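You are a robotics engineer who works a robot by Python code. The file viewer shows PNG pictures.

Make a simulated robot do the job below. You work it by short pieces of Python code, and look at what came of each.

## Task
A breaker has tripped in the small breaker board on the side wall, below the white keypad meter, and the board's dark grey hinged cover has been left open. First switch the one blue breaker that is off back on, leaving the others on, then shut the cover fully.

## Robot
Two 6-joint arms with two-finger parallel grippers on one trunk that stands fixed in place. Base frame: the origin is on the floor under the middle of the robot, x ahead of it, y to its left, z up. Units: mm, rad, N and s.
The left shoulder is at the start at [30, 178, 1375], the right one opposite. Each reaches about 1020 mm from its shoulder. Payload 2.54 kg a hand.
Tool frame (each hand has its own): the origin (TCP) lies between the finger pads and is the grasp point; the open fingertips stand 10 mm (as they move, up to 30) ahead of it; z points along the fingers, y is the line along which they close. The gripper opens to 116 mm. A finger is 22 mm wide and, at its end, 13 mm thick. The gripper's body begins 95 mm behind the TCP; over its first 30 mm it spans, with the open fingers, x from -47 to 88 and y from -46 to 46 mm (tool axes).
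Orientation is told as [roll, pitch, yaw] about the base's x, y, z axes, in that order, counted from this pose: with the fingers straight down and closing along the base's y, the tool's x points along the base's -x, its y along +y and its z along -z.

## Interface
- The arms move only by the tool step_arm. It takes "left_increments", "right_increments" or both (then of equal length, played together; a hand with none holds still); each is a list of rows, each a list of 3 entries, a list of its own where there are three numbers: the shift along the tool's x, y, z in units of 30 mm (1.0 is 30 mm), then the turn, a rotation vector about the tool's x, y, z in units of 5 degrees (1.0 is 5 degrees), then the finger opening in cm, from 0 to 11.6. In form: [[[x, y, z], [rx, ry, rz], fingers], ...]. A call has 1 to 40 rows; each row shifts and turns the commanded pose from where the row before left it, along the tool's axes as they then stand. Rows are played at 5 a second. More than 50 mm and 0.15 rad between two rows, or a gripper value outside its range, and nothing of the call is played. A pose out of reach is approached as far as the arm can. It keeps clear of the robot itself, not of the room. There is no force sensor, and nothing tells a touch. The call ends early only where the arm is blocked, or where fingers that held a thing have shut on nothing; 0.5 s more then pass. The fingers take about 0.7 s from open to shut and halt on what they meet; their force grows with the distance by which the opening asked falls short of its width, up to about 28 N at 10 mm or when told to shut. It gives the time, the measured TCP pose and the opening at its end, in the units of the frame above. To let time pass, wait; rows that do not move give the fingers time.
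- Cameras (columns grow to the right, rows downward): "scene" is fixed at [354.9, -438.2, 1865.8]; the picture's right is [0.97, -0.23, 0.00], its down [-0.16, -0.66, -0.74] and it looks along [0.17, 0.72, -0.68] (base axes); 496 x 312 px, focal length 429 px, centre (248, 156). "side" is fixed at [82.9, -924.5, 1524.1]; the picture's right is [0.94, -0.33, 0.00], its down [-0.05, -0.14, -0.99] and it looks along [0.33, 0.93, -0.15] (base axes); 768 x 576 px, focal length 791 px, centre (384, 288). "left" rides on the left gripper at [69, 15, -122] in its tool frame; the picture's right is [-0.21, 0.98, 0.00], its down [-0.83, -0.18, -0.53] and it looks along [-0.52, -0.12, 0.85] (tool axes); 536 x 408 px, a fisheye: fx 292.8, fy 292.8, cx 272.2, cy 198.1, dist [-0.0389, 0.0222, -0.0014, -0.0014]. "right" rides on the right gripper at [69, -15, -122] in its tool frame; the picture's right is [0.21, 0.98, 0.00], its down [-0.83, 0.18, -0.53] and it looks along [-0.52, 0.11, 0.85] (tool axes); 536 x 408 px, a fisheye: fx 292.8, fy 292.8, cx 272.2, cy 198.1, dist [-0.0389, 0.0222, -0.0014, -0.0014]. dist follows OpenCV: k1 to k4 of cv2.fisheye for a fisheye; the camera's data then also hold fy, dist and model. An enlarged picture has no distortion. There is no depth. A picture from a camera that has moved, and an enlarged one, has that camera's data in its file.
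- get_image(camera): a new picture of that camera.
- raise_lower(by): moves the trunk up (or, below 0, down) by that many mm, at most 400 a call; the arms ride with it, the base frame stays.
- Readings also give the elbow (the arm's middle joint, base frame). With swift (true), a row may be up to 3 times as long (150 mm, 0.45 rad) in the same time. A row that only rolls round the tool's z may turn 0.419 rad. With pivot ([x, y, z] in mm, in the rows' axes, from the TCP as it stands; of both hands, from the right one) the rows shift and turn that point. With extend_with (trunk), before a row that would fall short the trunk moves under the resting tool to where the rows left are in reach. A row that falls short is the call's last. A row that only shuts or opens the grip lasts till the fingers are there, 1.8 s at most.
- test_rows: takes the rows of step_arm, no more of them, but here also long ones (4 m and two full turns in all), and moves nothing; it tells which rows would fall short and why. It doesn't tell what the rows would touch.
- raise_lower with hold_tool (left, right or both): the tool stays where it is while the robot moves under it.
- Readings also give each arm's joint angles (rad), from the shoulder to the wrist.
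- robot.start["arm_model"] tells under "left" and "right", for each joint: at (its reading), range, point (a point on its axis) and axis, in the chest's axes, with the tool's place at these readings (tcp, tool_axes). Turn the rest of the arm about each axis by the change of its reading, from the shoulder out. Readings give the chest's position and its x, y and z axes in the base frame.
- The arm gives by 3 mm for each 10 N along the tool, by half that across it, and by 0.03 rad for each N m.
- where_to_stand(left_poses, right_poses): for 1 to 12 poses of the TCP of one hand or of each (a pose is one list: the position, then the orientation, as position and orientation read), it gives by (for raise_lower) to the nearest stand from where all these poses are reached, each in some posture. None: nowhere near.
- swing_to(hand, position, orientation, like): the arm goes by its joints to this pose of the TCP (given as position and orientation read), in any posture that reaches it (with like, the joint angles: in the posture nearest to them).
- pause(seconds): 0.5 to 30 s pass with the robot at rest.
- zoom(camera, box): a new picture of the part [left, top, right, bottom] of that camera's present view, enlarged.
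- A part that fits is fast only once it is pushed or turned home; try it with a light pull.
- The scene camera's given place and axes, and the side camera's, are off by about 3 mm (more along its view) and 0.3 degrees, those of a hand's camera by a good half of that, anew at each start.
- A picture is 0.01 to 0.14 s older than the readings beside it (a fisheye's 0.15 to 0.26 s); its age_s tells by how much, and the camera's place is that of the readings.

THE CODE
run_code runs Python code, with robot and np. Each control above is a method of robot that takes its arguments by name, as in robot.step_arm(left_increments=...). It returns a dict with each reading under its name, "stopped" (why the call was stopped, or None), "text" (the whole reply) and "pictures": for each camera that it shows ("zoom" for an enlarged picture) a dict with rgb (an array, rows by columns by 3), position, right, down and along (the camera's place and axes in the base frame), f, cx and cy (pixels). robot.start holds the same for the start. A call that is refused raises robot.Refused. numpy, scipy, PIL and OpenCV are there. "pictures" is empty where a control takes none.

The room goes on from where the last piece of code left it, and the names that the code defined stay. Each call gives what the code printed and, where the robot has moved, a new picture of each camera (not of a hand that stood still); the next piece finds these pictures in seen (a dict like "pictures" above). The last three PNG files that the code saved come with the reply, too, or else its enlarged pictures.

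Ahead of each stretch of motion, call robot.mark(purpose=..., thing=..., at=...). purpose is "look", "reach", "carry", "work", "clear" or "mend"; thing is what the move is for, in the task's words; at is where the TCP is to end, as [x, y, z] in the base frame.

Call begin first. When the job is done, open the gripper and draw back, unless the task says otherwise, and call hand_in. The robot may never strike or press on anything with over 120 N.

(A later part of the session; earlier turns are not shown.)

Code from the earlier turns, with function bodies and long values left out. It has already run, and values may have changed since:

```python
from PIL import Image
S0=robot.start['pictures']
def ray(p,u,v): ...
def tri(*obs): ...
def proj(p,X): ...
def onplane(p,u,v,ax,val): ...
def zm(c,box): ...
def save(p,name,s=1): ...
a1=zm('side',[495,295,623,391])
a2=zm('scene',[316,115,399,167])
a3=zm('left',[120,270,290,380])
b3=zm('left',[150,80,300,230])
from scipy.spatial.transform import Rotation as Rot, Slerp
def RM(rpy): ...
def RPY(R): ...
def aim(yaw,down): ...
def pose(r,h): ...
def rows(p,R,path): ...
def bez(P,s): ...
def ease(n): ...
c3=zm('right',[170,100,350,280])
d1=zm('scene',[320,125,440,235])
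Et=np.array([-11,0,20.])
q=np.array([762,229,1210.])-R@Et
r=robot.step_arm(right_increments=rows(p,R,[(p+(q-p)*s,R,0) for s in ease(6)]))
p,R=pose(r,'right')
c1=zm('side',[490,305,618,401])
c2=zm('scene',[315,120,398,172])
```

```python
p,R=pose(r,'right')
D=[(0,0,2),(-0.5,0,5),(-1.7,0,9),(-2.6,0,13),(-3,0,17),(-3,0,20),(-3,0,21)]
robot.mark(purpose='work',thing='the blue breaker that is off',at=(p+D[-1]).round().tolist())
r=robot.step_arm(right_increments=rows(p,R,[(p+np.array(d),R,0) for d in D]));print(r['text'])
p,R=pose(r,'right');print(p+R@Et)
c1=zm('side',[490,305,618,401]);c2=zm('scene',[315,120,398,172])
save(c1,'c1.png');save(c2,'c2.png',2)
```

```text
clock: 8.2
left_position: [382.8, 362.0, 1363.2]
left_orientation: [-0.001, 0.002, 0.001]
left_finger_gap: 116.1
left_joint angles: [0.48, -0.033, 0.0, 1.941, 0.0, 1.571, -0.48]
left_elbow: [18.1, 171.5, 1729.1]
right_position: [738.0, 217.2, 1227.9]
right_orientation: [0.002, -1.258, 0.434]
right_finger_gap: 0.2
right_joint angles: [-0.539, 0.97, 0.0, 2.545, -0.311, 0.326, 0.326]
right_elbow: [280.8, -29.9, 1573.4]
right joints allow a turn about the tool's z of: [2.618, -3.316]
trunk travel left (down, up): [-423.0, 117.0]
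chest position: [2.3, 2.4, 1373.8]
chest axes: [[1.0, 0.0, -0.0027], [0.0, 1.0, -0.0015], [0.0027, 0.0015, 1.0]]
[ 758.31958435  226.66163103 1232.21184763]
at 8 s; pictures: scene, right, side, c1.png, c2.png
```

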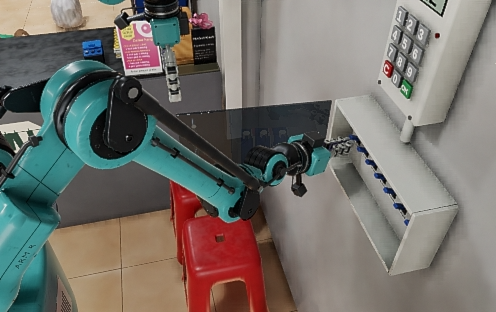

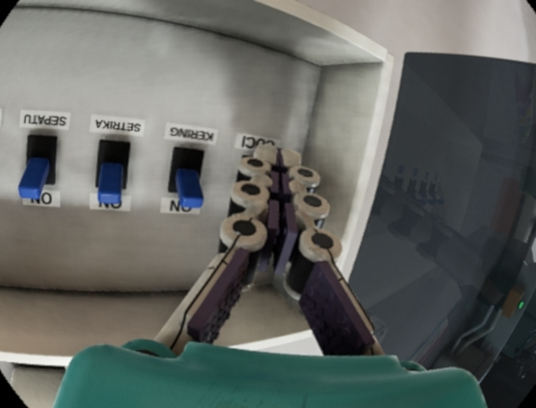

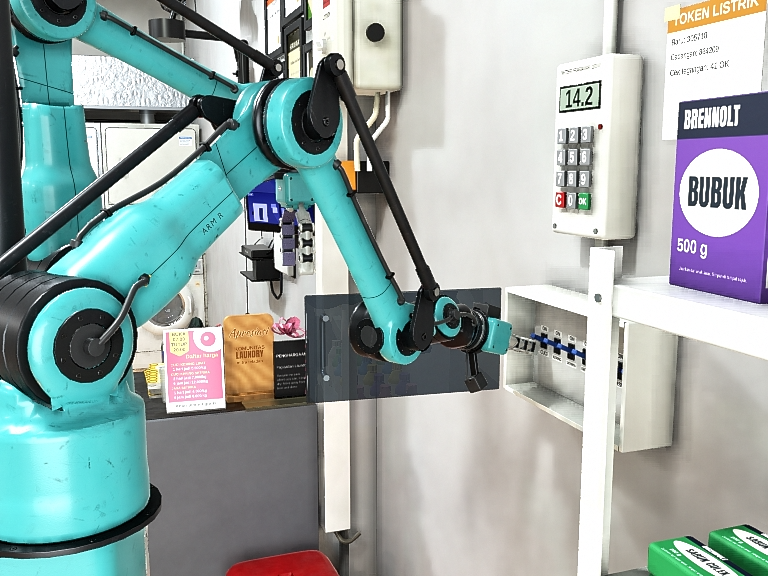

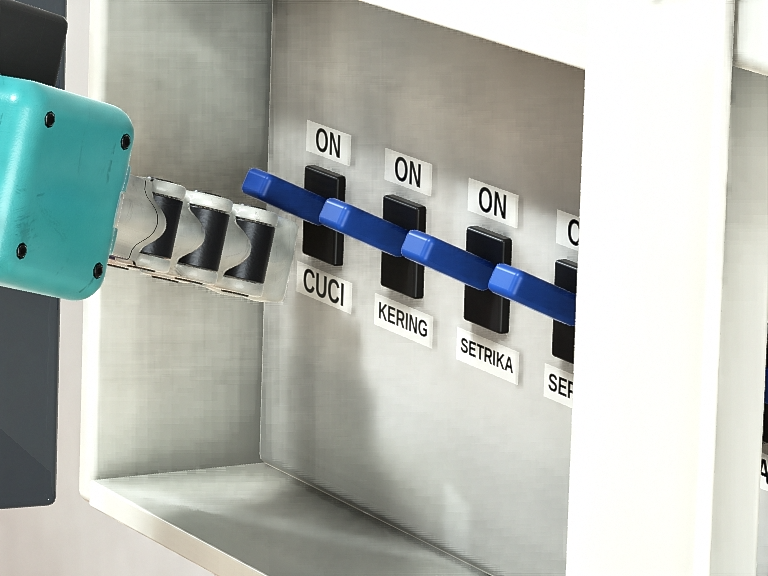

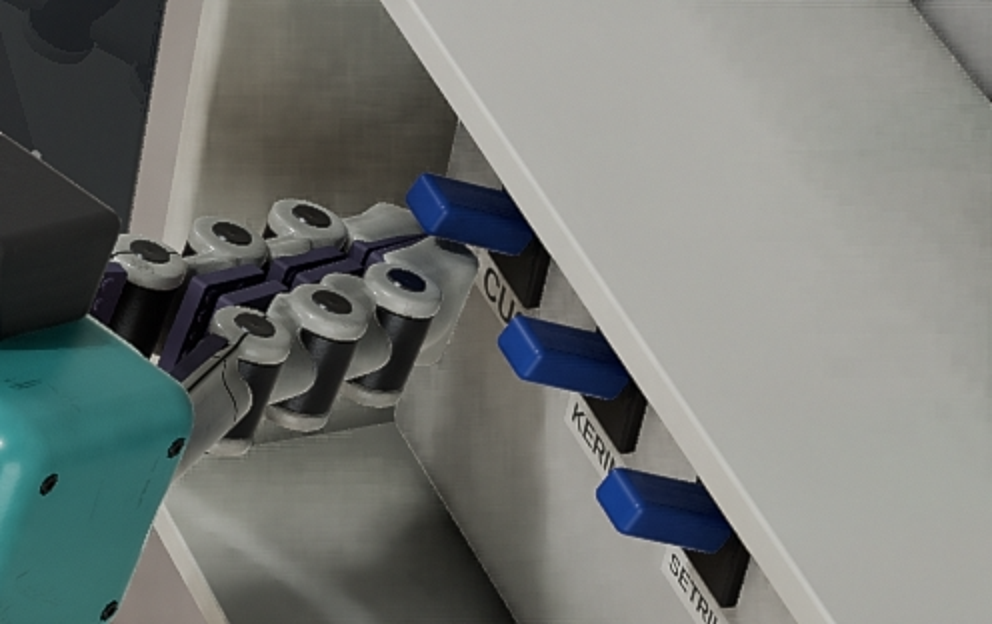

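```python
print('CUCI tip',tri((c1,255,182),(c2,422/2,203/2)))
print('shelf feet',[onplane(S0['right'],u,v,2,0) for u,v in ((230,28),(222,77))],[onplane(b3,u/2,v/2,2,0) for u,v in ((105,232),(240,545))])
for y in (-250,-280,-300,-330,-360): print(y,onplane(S0['side'],590,250,1,y),onplane(S0['side'],612,285,1,y))
for uv in ((150,25),(10,150),(30,250),(22,295),(10,60)):
    print(uv,onplane(S0['right'],*uv,2,1400))
save(S0['right'],'r0.png',2)
```

```text
CUCI tip (array([ 752. ,  227.1, 1245. ]), [1.8, 1.8])
shelf feet [array([ 525.2, -304.2,    0. ]), array([ 801.2, -296.2,    0. ])] [array([ 530.3, -297.9,    0. ]), array([ 798.5, -298.2,    0. ])]
-250 [ 538.5 -250.  1443.1] [ 566.3 -250.  1406.4]
-280 [ 518.2 -280.  1446.7] [ 544.8 -280.  1411.6]
-300 [ 504.7 -300.  1449.1] [ 530.4 -300.  1415.1]
-330 [ 484.5 -330.  1452.7] [ 508.9 -330.  1420.4]
-360 [ 464.2 -360.  1456.3] [ 487.4 -360.  1425.6]
(150, 25) [ 528.3 -156.  1400. ]
(10, 150) [ 635.1 -301.4 1400. ]
(30, 250) [ 764.9 -317.  1400. ]
(22, 295) [ 887.3 -392.2 1400. ]
(10, 60) [ 552.3 -288.1 1400. ]
at 8 s; pictures: r0.png
```

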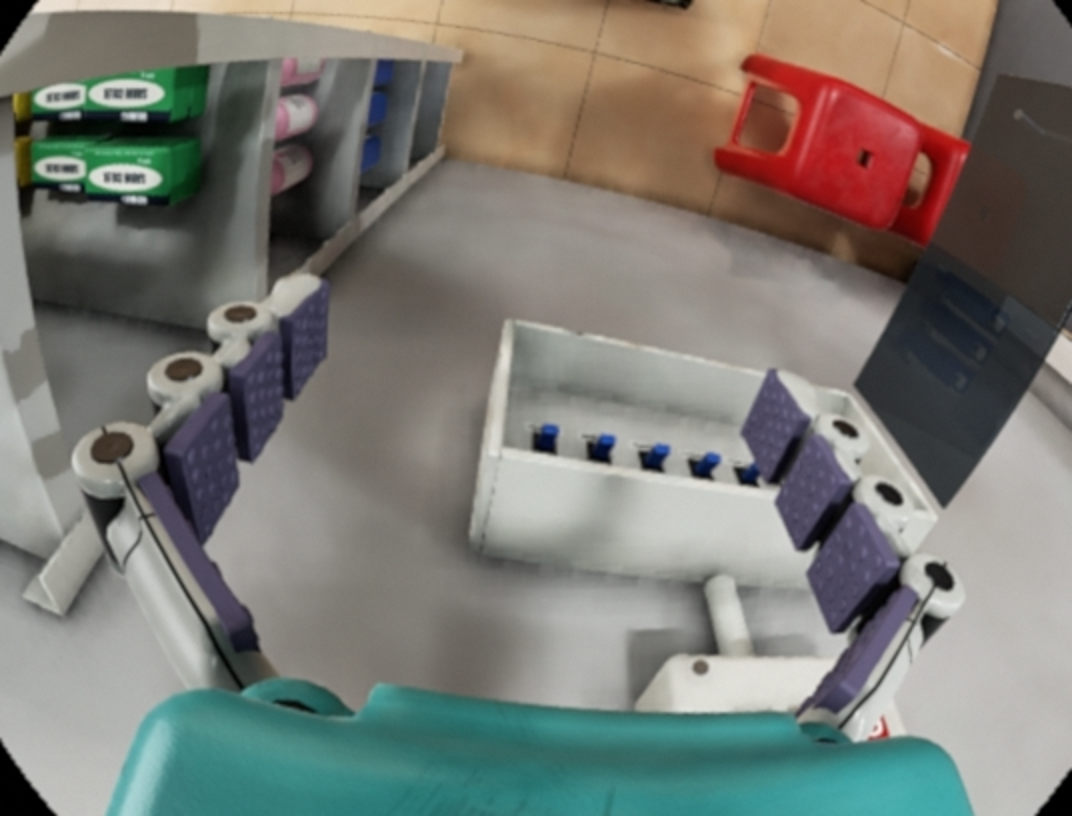

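```python
p,R=pose(r,'right')
o0=np.array(r['right_orientation']);o1=np.array([0,np.radians(-40),np.radians(10)])
P=[p,p+np.array([-110,-45,0]),(570,60,1260),(540,-150,1275)]
def sm(s,a,b): t=np.clip((s-a)/(b-a),0,1); return t*t*(3-2*t)
pathR=[(bez(P,s),RM(o0+(o1-o0)*sm(s,0.05,1)),11.6*sm(s,0.4,1)) for s in ease(17)]
rrR=rows(p,R,pathR);print(robot.test_rows(right_increments=rrR)['text'])
for q,Q,g in pathR[:8]: print(q.round(),(q+Q@Et).round(1),round(g,1))
H=np.array([717.,269.,0]);RAD=230;ZC=1250
def uvn(ph):
    a=np.radians(ph);return np.array([-np.sin(a),-np.cos(a),0]),np.array([-np.cos(a),np.sin(a),0])
PH0=np.degrees(np.arctan2(H[0]-377,-(296.5-H[1])));print(PH0)
def push_pose(ph,off=0):
    u,n=uvn(ph);Q=aim(-5-55*ph/PH0,45)
    E=Q@np.array([-10.5,0,20]);ex=10*abs(Q[:,1]@n)
    return H+u*RAD+n*(2+ex+off)+[0,0,ZC]-E,Q
pts=[]
for z,w in ((20,11),(10,13),(-5,19),(-28,20),(-52,22),(-65,30),(-80,38),(-95,46)):
    pts+=[(x,y,z) for x in (-12,0,12) for y in (-w,0,w)]
pts+=[(x,y,z) for x in np.linspace(-47,88,10) for y in np.linspace(-46,46,7) for z in (-95,-125)]
pts+=[(x,y,z) for x in (-75,110) for y in (-46,46) for z in (-125,-180)]
pts=np.array(pts,float)
def clear(q,Q,ph,skip=0):
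    u,n=uvn(ph);W=q+pts[skip:]@Q.T-H;a=W@u;b=W@n;z=W[:,2]
    def bx(lo,hi):
        X=np.c_[a,b,z];return np.linalg.norm(np.maximum(0,np.maximum(np.array(lo)-X,X-np.array(hi))),axis=1).min().round()
    return bx((0,-2,1144),(341,2,1324)),bx((300,0,1178),(314,42,1290))
pl,Rl=pose(r,'left')
q1,Q1=push_pose(PH0,14)
ol0=np.array(r['left_orientation']);ol1=RPY(Q1)
PL=[pl,pl+np.array([50,15,0]),q1+np.array([0,45,25]),q1]
sl=Slerp([0,1],Rot.from_matrix([Rl,Q1]))
pathL=[(bez(PL,s),sl(s).as_matrix(),max(0,11.6*(1-(i+1)/5))) for i,s in enumerate(ease(14))]
for q,Q,g in pathL: print(q.round(),round(g,1),clear(q,Q,PH0))
arc=[push_pose(ph)+(0,) for ph in np.linspace(PH0,0,20)]
for (q,Q,g),ph in zip(arc,np.linspace(PH0,0,20)): print(round(ph),q.round(),(q-245*Q[:,2]).round(),clear(q,Q,ph,18))
print(robot.test_rows(left_increments=rows(pl,Rl,pathL))['text'])
```

```text
every row is in reach
[ 735.  216. 1228.] [ 755.   225.3 1232.2] 0.0
[ 726.  212. 1228.] [ 745.9  221.2 1232.4] 0.0
[ 712.  205. 1229.] [ 732.2  214.1 1232.8] 0.0
[ 695.  194. 1230.] [ 715.2  203.6 1233.6] 0.0
[ 676.  180. 1232.] [ 696.4  189.1 1235. ] 0.0
[ 656.  161. 1235.] [ 676.8  170.2 1237. ] 0.0
[ 636.  138. 1239.] [ 657.5  146.6 1239.5] 0.0
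[ 618.  111. 1243.] [ 639.3  118.3 1242.6] 0.3
94.62415132842908
[ 385.  363. 1363.] 9.3 (np.float64(57.0), np.float64(56.0))
[ 391.  364. 1362.] 7.0 (np.float64(58.0), np.float64(56.0))
[ 400.  366. 1360.] 4.6 (np.float64(60.0), np.float64(54.0))
[ 412.  368. 1355.] 2.3 (np.float64(60.0), np.float64(50.0))
[ 424.  370. 1346.] 0 (np.float64(59.0), np.float64(42.0))
[ 437.  369. 1334.] 0 (np.float64(58.0), np.float64(34.0))
[ 450.  367. 1319.] 0 (np.float64(55.0), np.float64(30.0))
[ 460.  363. 1304.] 0 (np.float64(50.0), np.float64(31.0))
[ 468.  357. 1290.] 0 (np.float64(44.0), np.float64(30.0))
[ 474.  350. 1277.] 0 (np.float64(36.0), np.float64(30.0))
[ 477.  342. 1268.] 0 (np.float64(27.0), np.float64(29.0))
[ 478.  335. 1261.] 0 (np.float64(20.0), np.float64(28.0))
[ 479.  330. 1258.] 0 (np.float64(15.0), np.float64(25.0))
[ 479.  328. 1257.] 0 (np.float64(13.0), np.float64(23.0))
95 [ 478.  314. 1257.] [ 391.  464. 1430.] (np.float64(9.0), np.float64(12.0))
90 [ 475.  293. 1257.] [ 381.  439. 1430.] (np.float64(9.0), np.float64(14.0))
85 [ 475.  272. 1257.] [ 373.  413. 1430.] (np.float64(10.0), np.float64(17.0))
80 [ 476.  251. 1257.] [ 368.  387. 1430.] (np.float64(10.0), np.float64(19.0))
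75 [ 479.  231. 1257.] [ 364.  360. 1430.] (np.float64(11.0), np.float64(22.0))
70 [ 484.  210. 1257.] [ 363.  334. 1430.] (np.float64(11.0), np.float64(24.0))
65 [ 491.  191. 1257.] [ 363.  308. 1430.] (np.float64(12.0), np.float64(26.0))
60 [ 499.  172. 1257.] [ 366.  282. 1430.] (np.float64(13.0), np.float64(28.0))
55 [ 509.  153. 1257.] [ 370.  257. 1430.] (np.float64(13.0), np.float64(30.0))
50 [ 520.  136. 1257.] [ 377.  233. 1430.] (np.float64(14.0), np.float64(32.0))
45 [ 533.  120. 1257.] [ 385.  209. 1430.] (np.float64(14.0), np.float64(35.0))
40 [ 548.  105. 1257.] [ 395.  187. 1430.] (np.float64(14.0), np.float64(37.0))
35 [ 563.   92. 1257.] [ 406.  166. 1430.] (np.float64(15.0), np.float64(39.0))
30 [ 580.   79. 1257.] [ 419.  145. 1430.] (np.float64(15.0), np.float64(42.0))
25 [ 597.   69. 1257.] [ 434.  127. 1430.] (np.float64(16.0), np.float64(44.0))
20 [ 616.   60. 1257.] [ 449.  109. 1430.] (np.float64(16.0), np.float64(46.0))
15 [ 635.   52. 1257.] [ 466.   93. 1430.] (np.float64(16.0), np.float64(48.0))
10 [ 654.   47. 1257.] [ 484.   79. 1430.] (np.float64(16.0), np.float64(50.0))
5 [ 673.   43. 1257.] [ 502.   67. 1430.] (np.float64(16.0), np.float64(52.0))
0 [ 693.   41. 1257.] [ 520.   56. 1430.] (np.float64(16.0), np.float64(53.0))
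every row is in reach
at 8 s; pictures: scene, side
```

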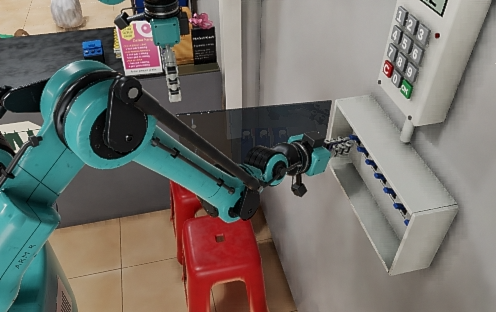

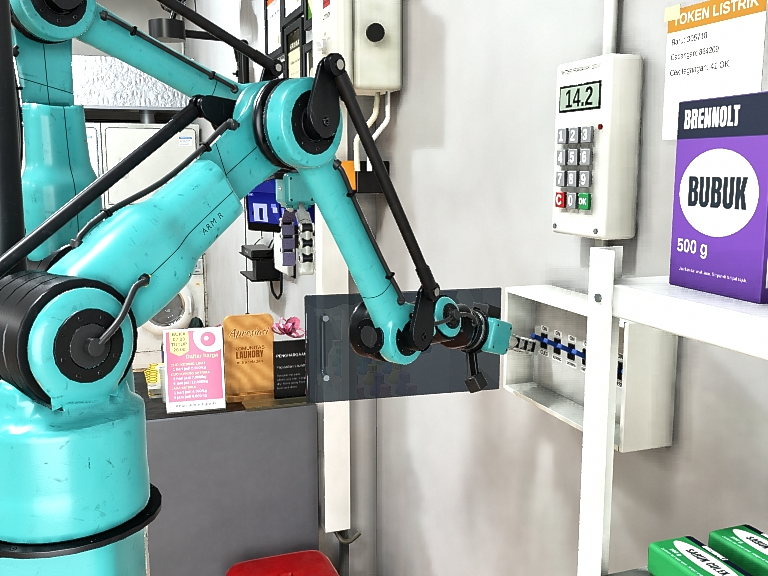

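```python
robot.mark(purpose='clear',thing='the blue breaker',at=[540,-150,1275])
r=robot.step_arm(right_increments=rrR);print(r['text'])
d1=zm('scene',[320,125,440,235]);save(d1,'d1.png',2)
c1=zm('side',[490,305,628,401]);save(c1,'c1.png')
```

```text
clock: 12.8
left_position: [381.3, 361.1, 1363.6]
left_orientation: [-0.001, 0.002, 0.001]
left_finger_gap: 116.1
left_joint angles: [0.48, -0.03, 0.0, 1.943, 0.0, 1.571, -0.48]
left_elbow: [21.8, 174.7, 1727.0]
right_position: [540.6, -149.6, 1274.4]
right_orientation: [0.0, -0.703, 0.172]
right_finger_gap: 115.0
right_joint angles: [-0.002, 0.162, 0.0, 2.501, 0.147, 0.88, -0.225]
right_elbow: [83.6, -178.0, 1723.6]
right joints allow a turn about the tool's z of: [3.142, -2.793]
trunk travel left (down, up): [-423.0, 117.0]
chest position: [2.8, 0.3, 1374.2]
chest axes: [[1.0, 0.0, -0.002], [0.0, 1.0, -0.0004], [0.002, 0.0004, 1.0]]
at 13 s; pictures: scene, right, side, d1.png, c1.png
```

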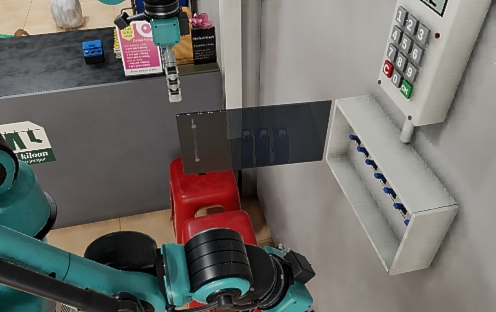

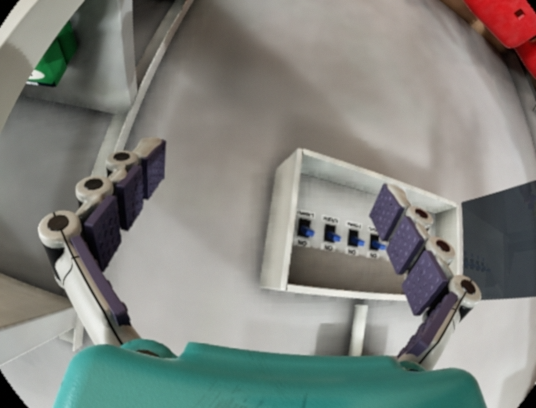

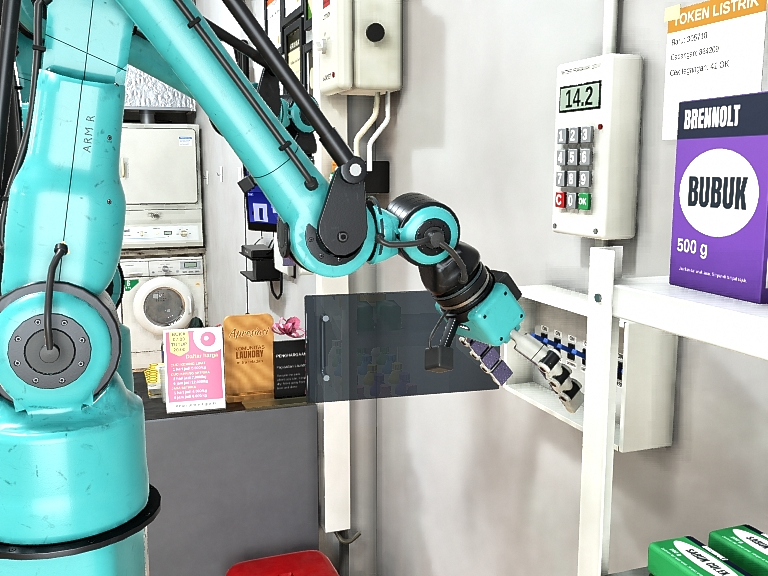

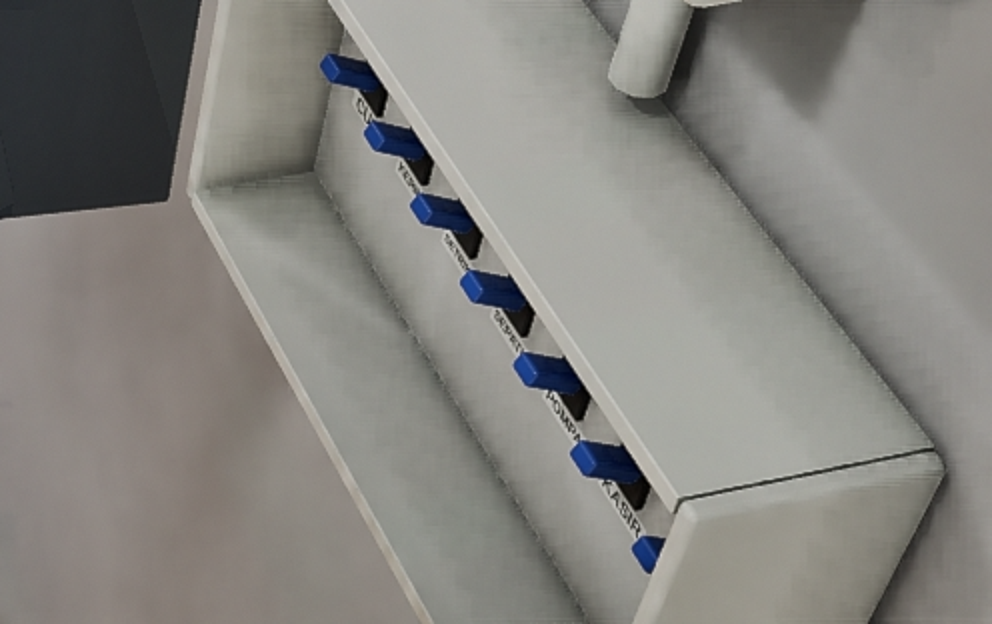

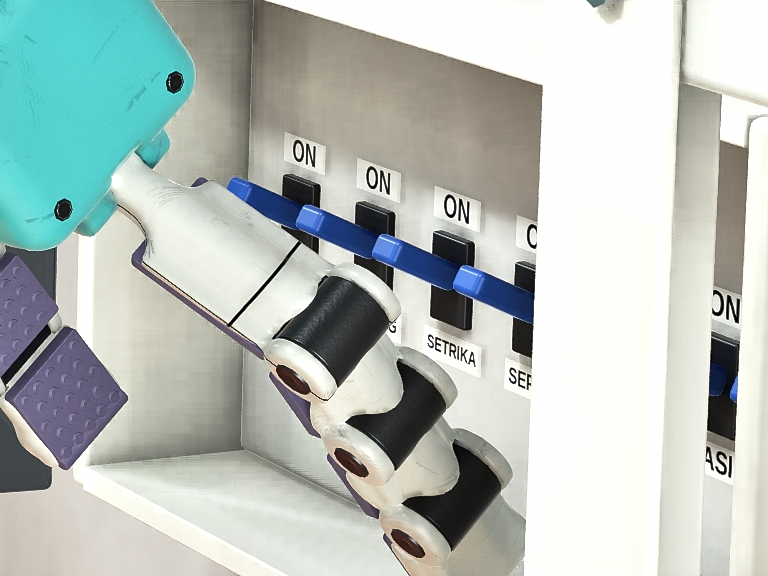

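```python
pl,Rl=pose(r,'left')
PL=[pl,pl+np.array([50,15,0]),q1+np.array([0,45,25]),q1]
sl=Slerp([0,1],Rot.from_matrix([Rl,Q1]))
pathL=[(bez(PL,s),sl(s).as_matrix(),max(0,11.6*(1-(i+1)/5))) for i,s in enumerate(ease(14))]
robot.mark(purpose='reach',thing='the dark grey hinged cover',at=q1.round().tolist())
r=robot.step_arm(left_increments=rows(pl,Rl,pathL));print(r['text'])
pl,Rl=pose(r,'left')
N=38
v=np.minimum(1,np.minimum((np.arange(N)+1)/9,(N-np.arange(N))/13));s=np.cumsum(v)/v.sum()
PHS=PH0+np.degrees(14/RAD)
arc=[push_pose(PHS+(0-PHS)*x)+(0,) for x in s]
rrA=rows(pl,Rl,arc);print(np.round([np.linalg.norm(x[0])*30 for x in rrA],1),robot.test_rows(left_increments=rrA)['text'])
```

```text
clock: 16.9
left_position: [477.5, 326.5, 1255.8]
left_orientation: [-0.002, -0.784, -1.044]
left_finger_gap: 0.0
left_joint angles: [0.693, 0.48, 0.0, 2.473, 0.777, 1.686, -1.691]
left_elbow: [153.0, 279.6, 1687.7]
right_position: [540.6, -149.1, 1274.4]
right_orientation: [0.0, -0.703, 0.172]
right_finger_gap: 115.0
right_joint angles: [-0.002, 0.161, 0.0, 2.501, 0.147, 0.88, -0.225]
right_elbow: [89.2, -176.0, 1724.1]
left joints allow a turn about the tool's z of: [1.222, -4.712]
trunk travel left (down, up): [-423.0, 117.0]
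chest position: [2.6, 1.1, 1374.1]
chest axes: [[1.0, 0.0, -0.0022], [0.0, 1.0, -0.0008], [0.0022, 0.0008, 1.0]]
[ 2.6  3.3  4.9  6.6  8.2  9.8 11.5 13.1 14.7 14.7 14.7 14.7 14.6 14.6
 14.6 14.6 14.6 14.6 14.5 14.5 14.5 14.5 14.5 14.4 14.4 14.4 13.3 12.2
 11.   9.6  8.5  7.4  6.4  5.3  4.2  3.2  2.1  1.1] every row is in reach
at 17 s; pictures: scene, left, side
```

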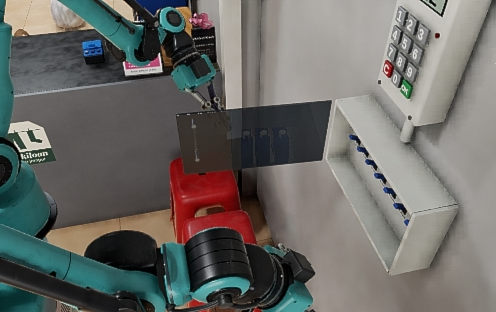

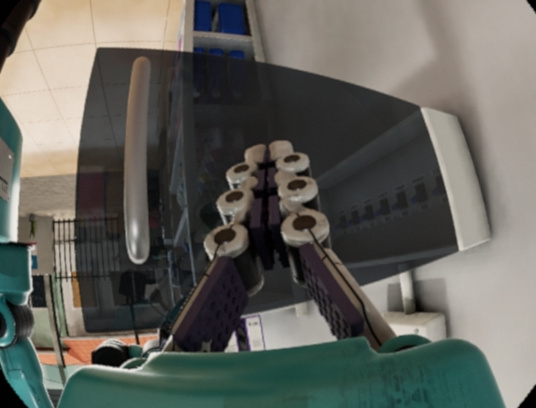

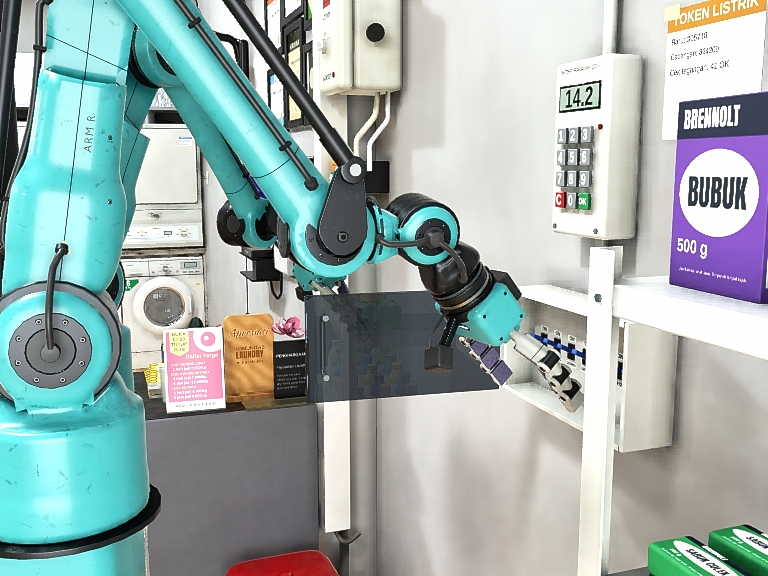

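```python
robot.mark(purpose='work',thing='the dark grey hinged cover',at=arc[-1][0].round().tolist())
r=robot.step_arm(left_increments=rrA);print(r['text'])
e1=zm('scene',[360,195,460,285]);save(e1,'e1.png',2.5)
e2=zm('side',[570,350,710,460]);save(e2,'e2.png')
e3=zm('right',[240,135,400,305]);save(e3,'e3.png',2)
```

```text
clock: 24.6
left_position: [689.7, 36.8, 1258.8]
left_orientation: [-0.002, -0.789, -0.09]
left_finger_gap: 0.0
left_joint angles: [-0.25, 0.541, 0.0, 2.414, -0.157, 0.792, 0.223]
left_elbow: [208.6, 131.2, 1675.8]
right_position: [539.4, -150.3, 1273.6]
right_orientation: [0.002, -0.703, 0.172]
right_finger_gap: 115.0
right_joint angles: [-0.002, 0.161, 0.0, 2.501, 0.147, 0.878, -0.225]
right_elbow: [85.8, -177.5, 1724.3]
left joints allow a turn about the tool's z of: [3.142, -2.793]
trunk travel left (down, up): [-423.0, 117.0]
chest position: [3.2, -0.9, 1375.1]
chest axes: [[1.0, 0.0, -0.0021], [0.0, 1.0, 0.0005], [0.0021, -0.0005, 1.0]]
at 25 s; pictures: scene, left, side, e1.png, e2.png, e3.png
```

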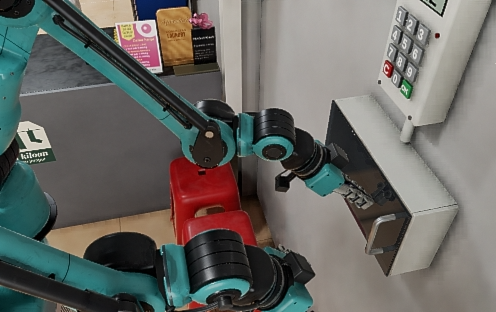

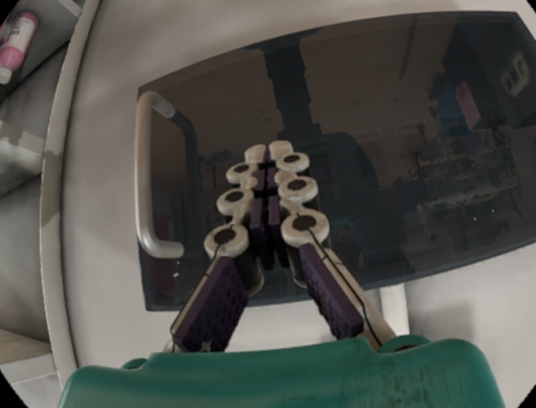

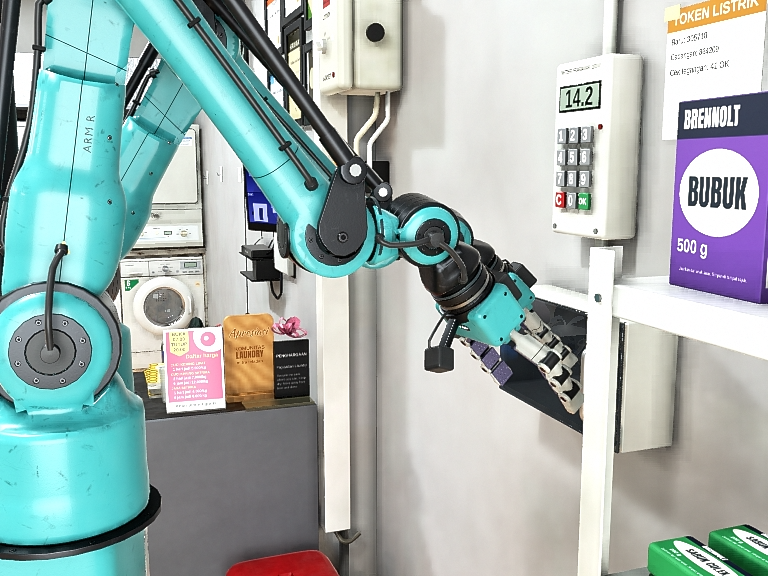

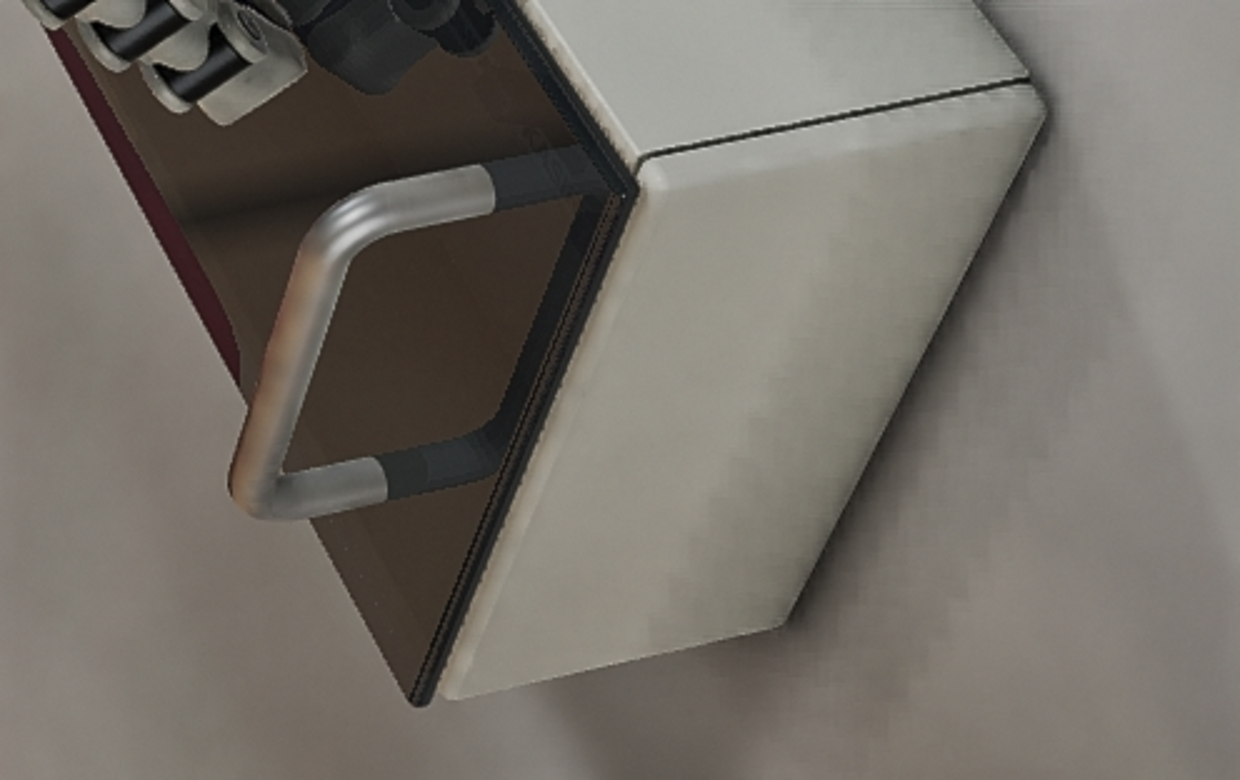

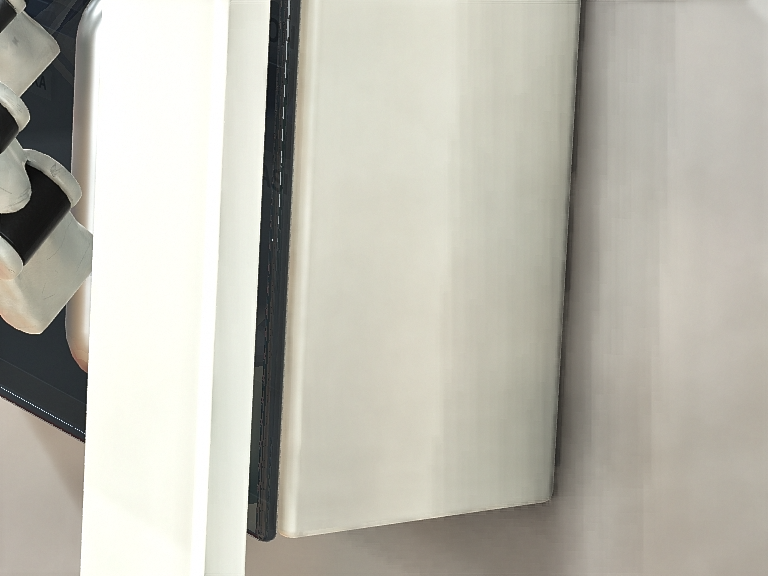

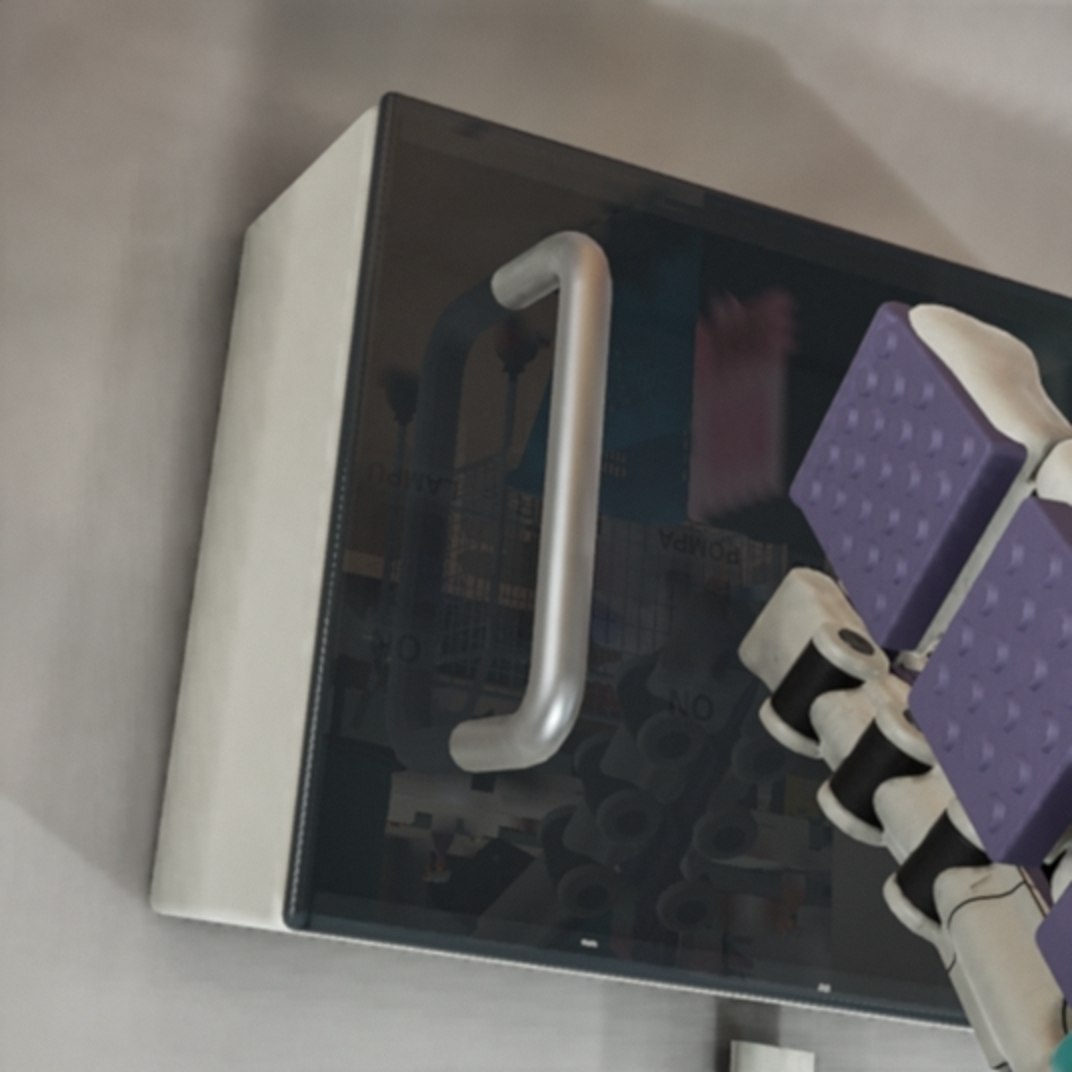

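```python
print('cover free bottom',tri((e1,419/2.5,705/2.5),(e2,267,540),(e3,388/2,95/2)))
print('box front bottom',tri((e1,447/2.5,697/2.5),(e2,285,536)))
print('cover free top',tri((e1,628/2.5,190/2.5),(e3,293/2,925/2)))
print('handle feet',tri((e1,487/2.5,186/2.5),(e3,468/2,745/2)),tri((e1,380/2.5,478/2.5),(e3,508/2,288/2)))
f1=zm('scene',[315,85,395,137]);save(f1,'f1.png',2.5)
f2=zm('scene',[360,175,440,227]);save(f2,'f2.png',2.5)
```

```text
cover free bottom (array([ 716.9,  -66.4, 1144.4]), [1.6, 1.4, 0.5])
box front bottom (array([ 723.5,  -65.3, 1144.5]), [1.0, 1.0])
cover free top (array([ 716.2,  -65.9, 1321.4]), [0.4, 0.4])
handle feet (array([ 715. ,  -32.6, 1282.6]), [1.2, 1.2]) (array([ 714.2,  -33.2, 1183.4]), [1.3, 1.3])
at 25 s; pictures: f1.png, f2.png
```

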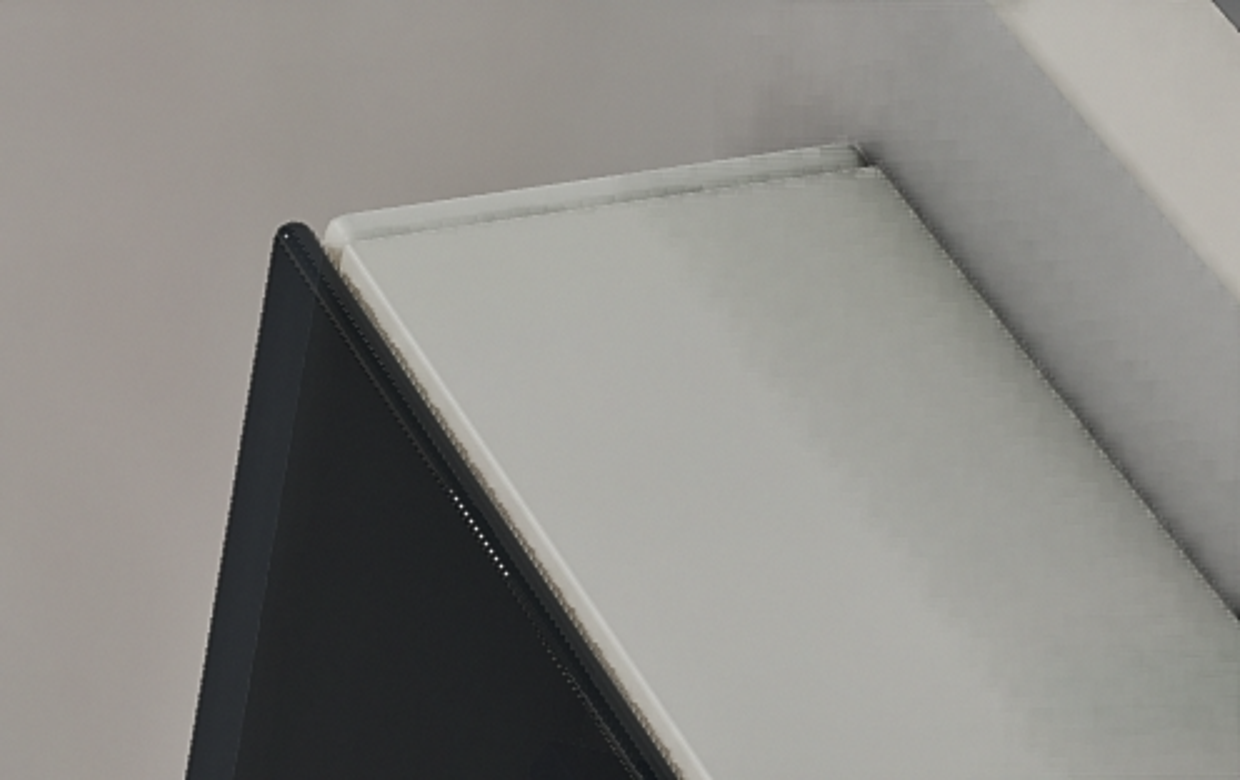

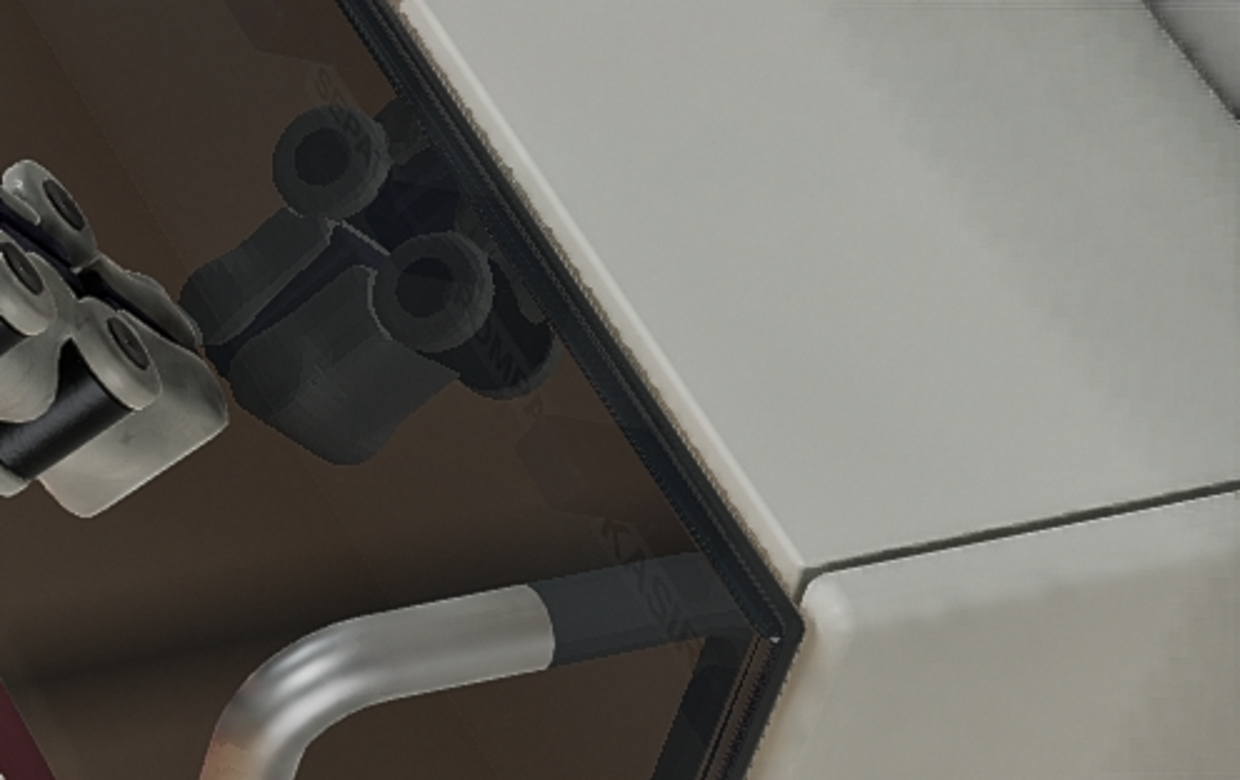

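```python
print([onplane(f1,u/2.5,v/2.5,2,1322) for u,v in ((293,232),(340,228))],[onplane(f2,u/2.5,v/2.5,2,1322) for u,v in ((785,630),(828,605))])
pl,Rl=pose(r,'left')
robot.mark(purpose='work',thing='the dark grey hinged cover',at=(pl+[3,0,0]).round().tolist())
r=robot.step_arm(left_increments=rows(pl,Rl,[(pl+np.array([d,0,0]),Rl,0) for d in (1.5,3)]));print(r['text'])
g2=zm('scene',[360,175,440,227]);save(g2,'g2.png',2.5)
g3=zm('side',[570,350,710,460]);save(g3,'g3.png')
```

```text
[array([ 714.8,  269.1, 1322. ]), array([ 721.8,  268.5, 1322. ])] [array([ 715.8,  -66. , 1322. ]), array([ 722.1,  -64. , 1322. ])]
clock: 25.3
left_position: [690.0, 36.9, 1258.9]
left_orientation: [-0.002, -0.783, -0.089]
left_finger_gap: 0.0
left_joint angles: [-0.248, 0.546, 0.0, 2.409, -0.154, 0.798, 0.22]
left_elbow: [209.2, 132.0, 1676.3]
right_position: [540.8, -151.7, 1273.7]
right_orientation: [0.002, -0.703, 0.172]
right_finger_gap: 115.0
right_joint angles: [-0.002, 0.162, 0.0, 2.501, 0.147, 0.88, -0.225]
right_elbow: [85.6, -177.0, 1725.4]
left joints allow a turn about the tool's z of: [3.142, -2.793]
trunk travel left (down, up): [-423.0, 117.0]
chest position: [2.2, -0.1, 1374.1]
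chest axes: [[1.0, 0.0, -0.0011], [0.0, 1.0, 0.0006], [0.0011, -0.0006, 1.0]]
at 25 s; pictures: scene, side, g2.png, g3.png
```

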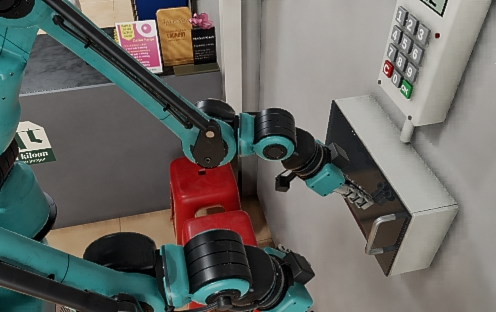

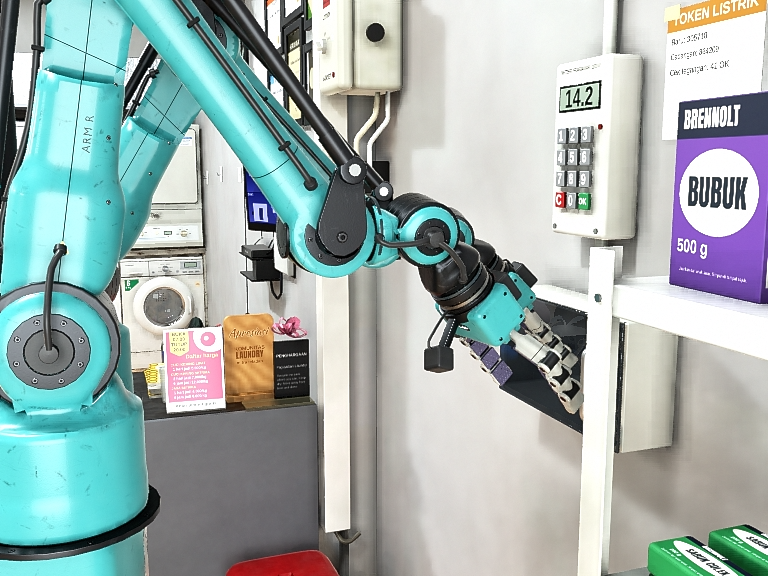

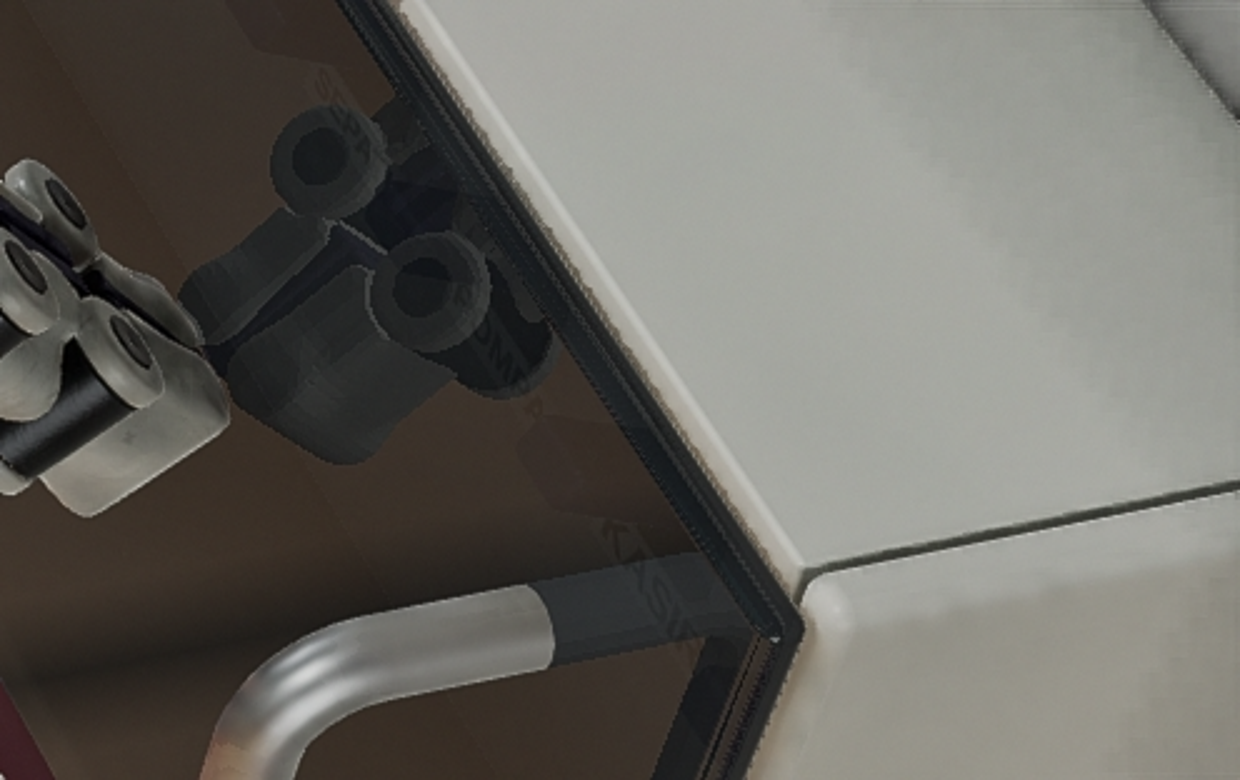

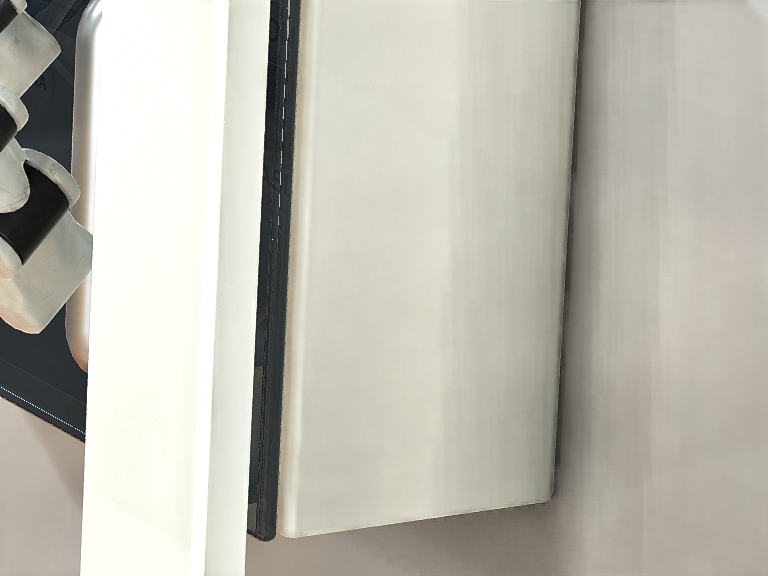

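```python
pl,Rl=pose(r,'left')
q=np.array([545,130,1295.])
P=[pl,pl+np.array([-70,10,10]),q]
rrB=rows(pl,Rl,[(bez(P,s),Rl,11.6*sm(s,0.25,1)) for s in ease(11)])
print(robot.test_rows(left_increments=rrB)['text'])
robot.mark(purpose='clear',thing='the dark grey hinged cover',at=q.tolist())
r=robot.step_arm(left_increments=rrB);print(r['text'])
g2=zm('scene',[360,175,440,227]);save(g2,'g2.png',2.5)
g4=zm('side',[520,310,600,370])
im=np.clip((g4['rgb'].astype(float)-20)*5,0,255).astype(np.uint8);Image.fromarray(im).save('g4.png')
g5=zm('scene',[330,125,430,235])
im=np.clip((g5['rgb'].astype(float)-20)*5,0,255).astype(np.uint8);Image.fromarray(im).resize((1240,780),Image.BICUBIC).save('g5.png')
```

```text
every row is in reach
clock: 28.7
left_position: [550.7, 133.6, 1293.0]
left_orientation: [-0.006, -0.79, -0.09]
left_finger_gap: 115.1
left_joint angles: [-0.08, 0.131, 0.0, 2.482, 0.017, 0.778, -0.019]
left_elbow: [73.3, 174.4, 1729.9]
right_position: [540.5, -149.7, 1273.9]
right_orientation: [0.002, -0.703, 0.172]
right_finger_gap: 115.0
right_joint angles: [-0.002, 0.162, 0.0, 2.501, 0.147, 0.88, -0.225]
right_elbow: [85.6, -177.0, 1725.4]
left joints allow a turn about the tool's z of: [2.967, -2.967]
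trunk travel left (down, up): [-423.0, 117.0]
chest position: [3.3, 1.4, 1375.5]
chest axes: [[1.0, 0.0, -0.0022], [0.0, 1.0, 0.0], [0.0022, 0.0, 1.0]]
at 29 s; pictures: scene, left, side, g2.png, g4.png, g5.png
```

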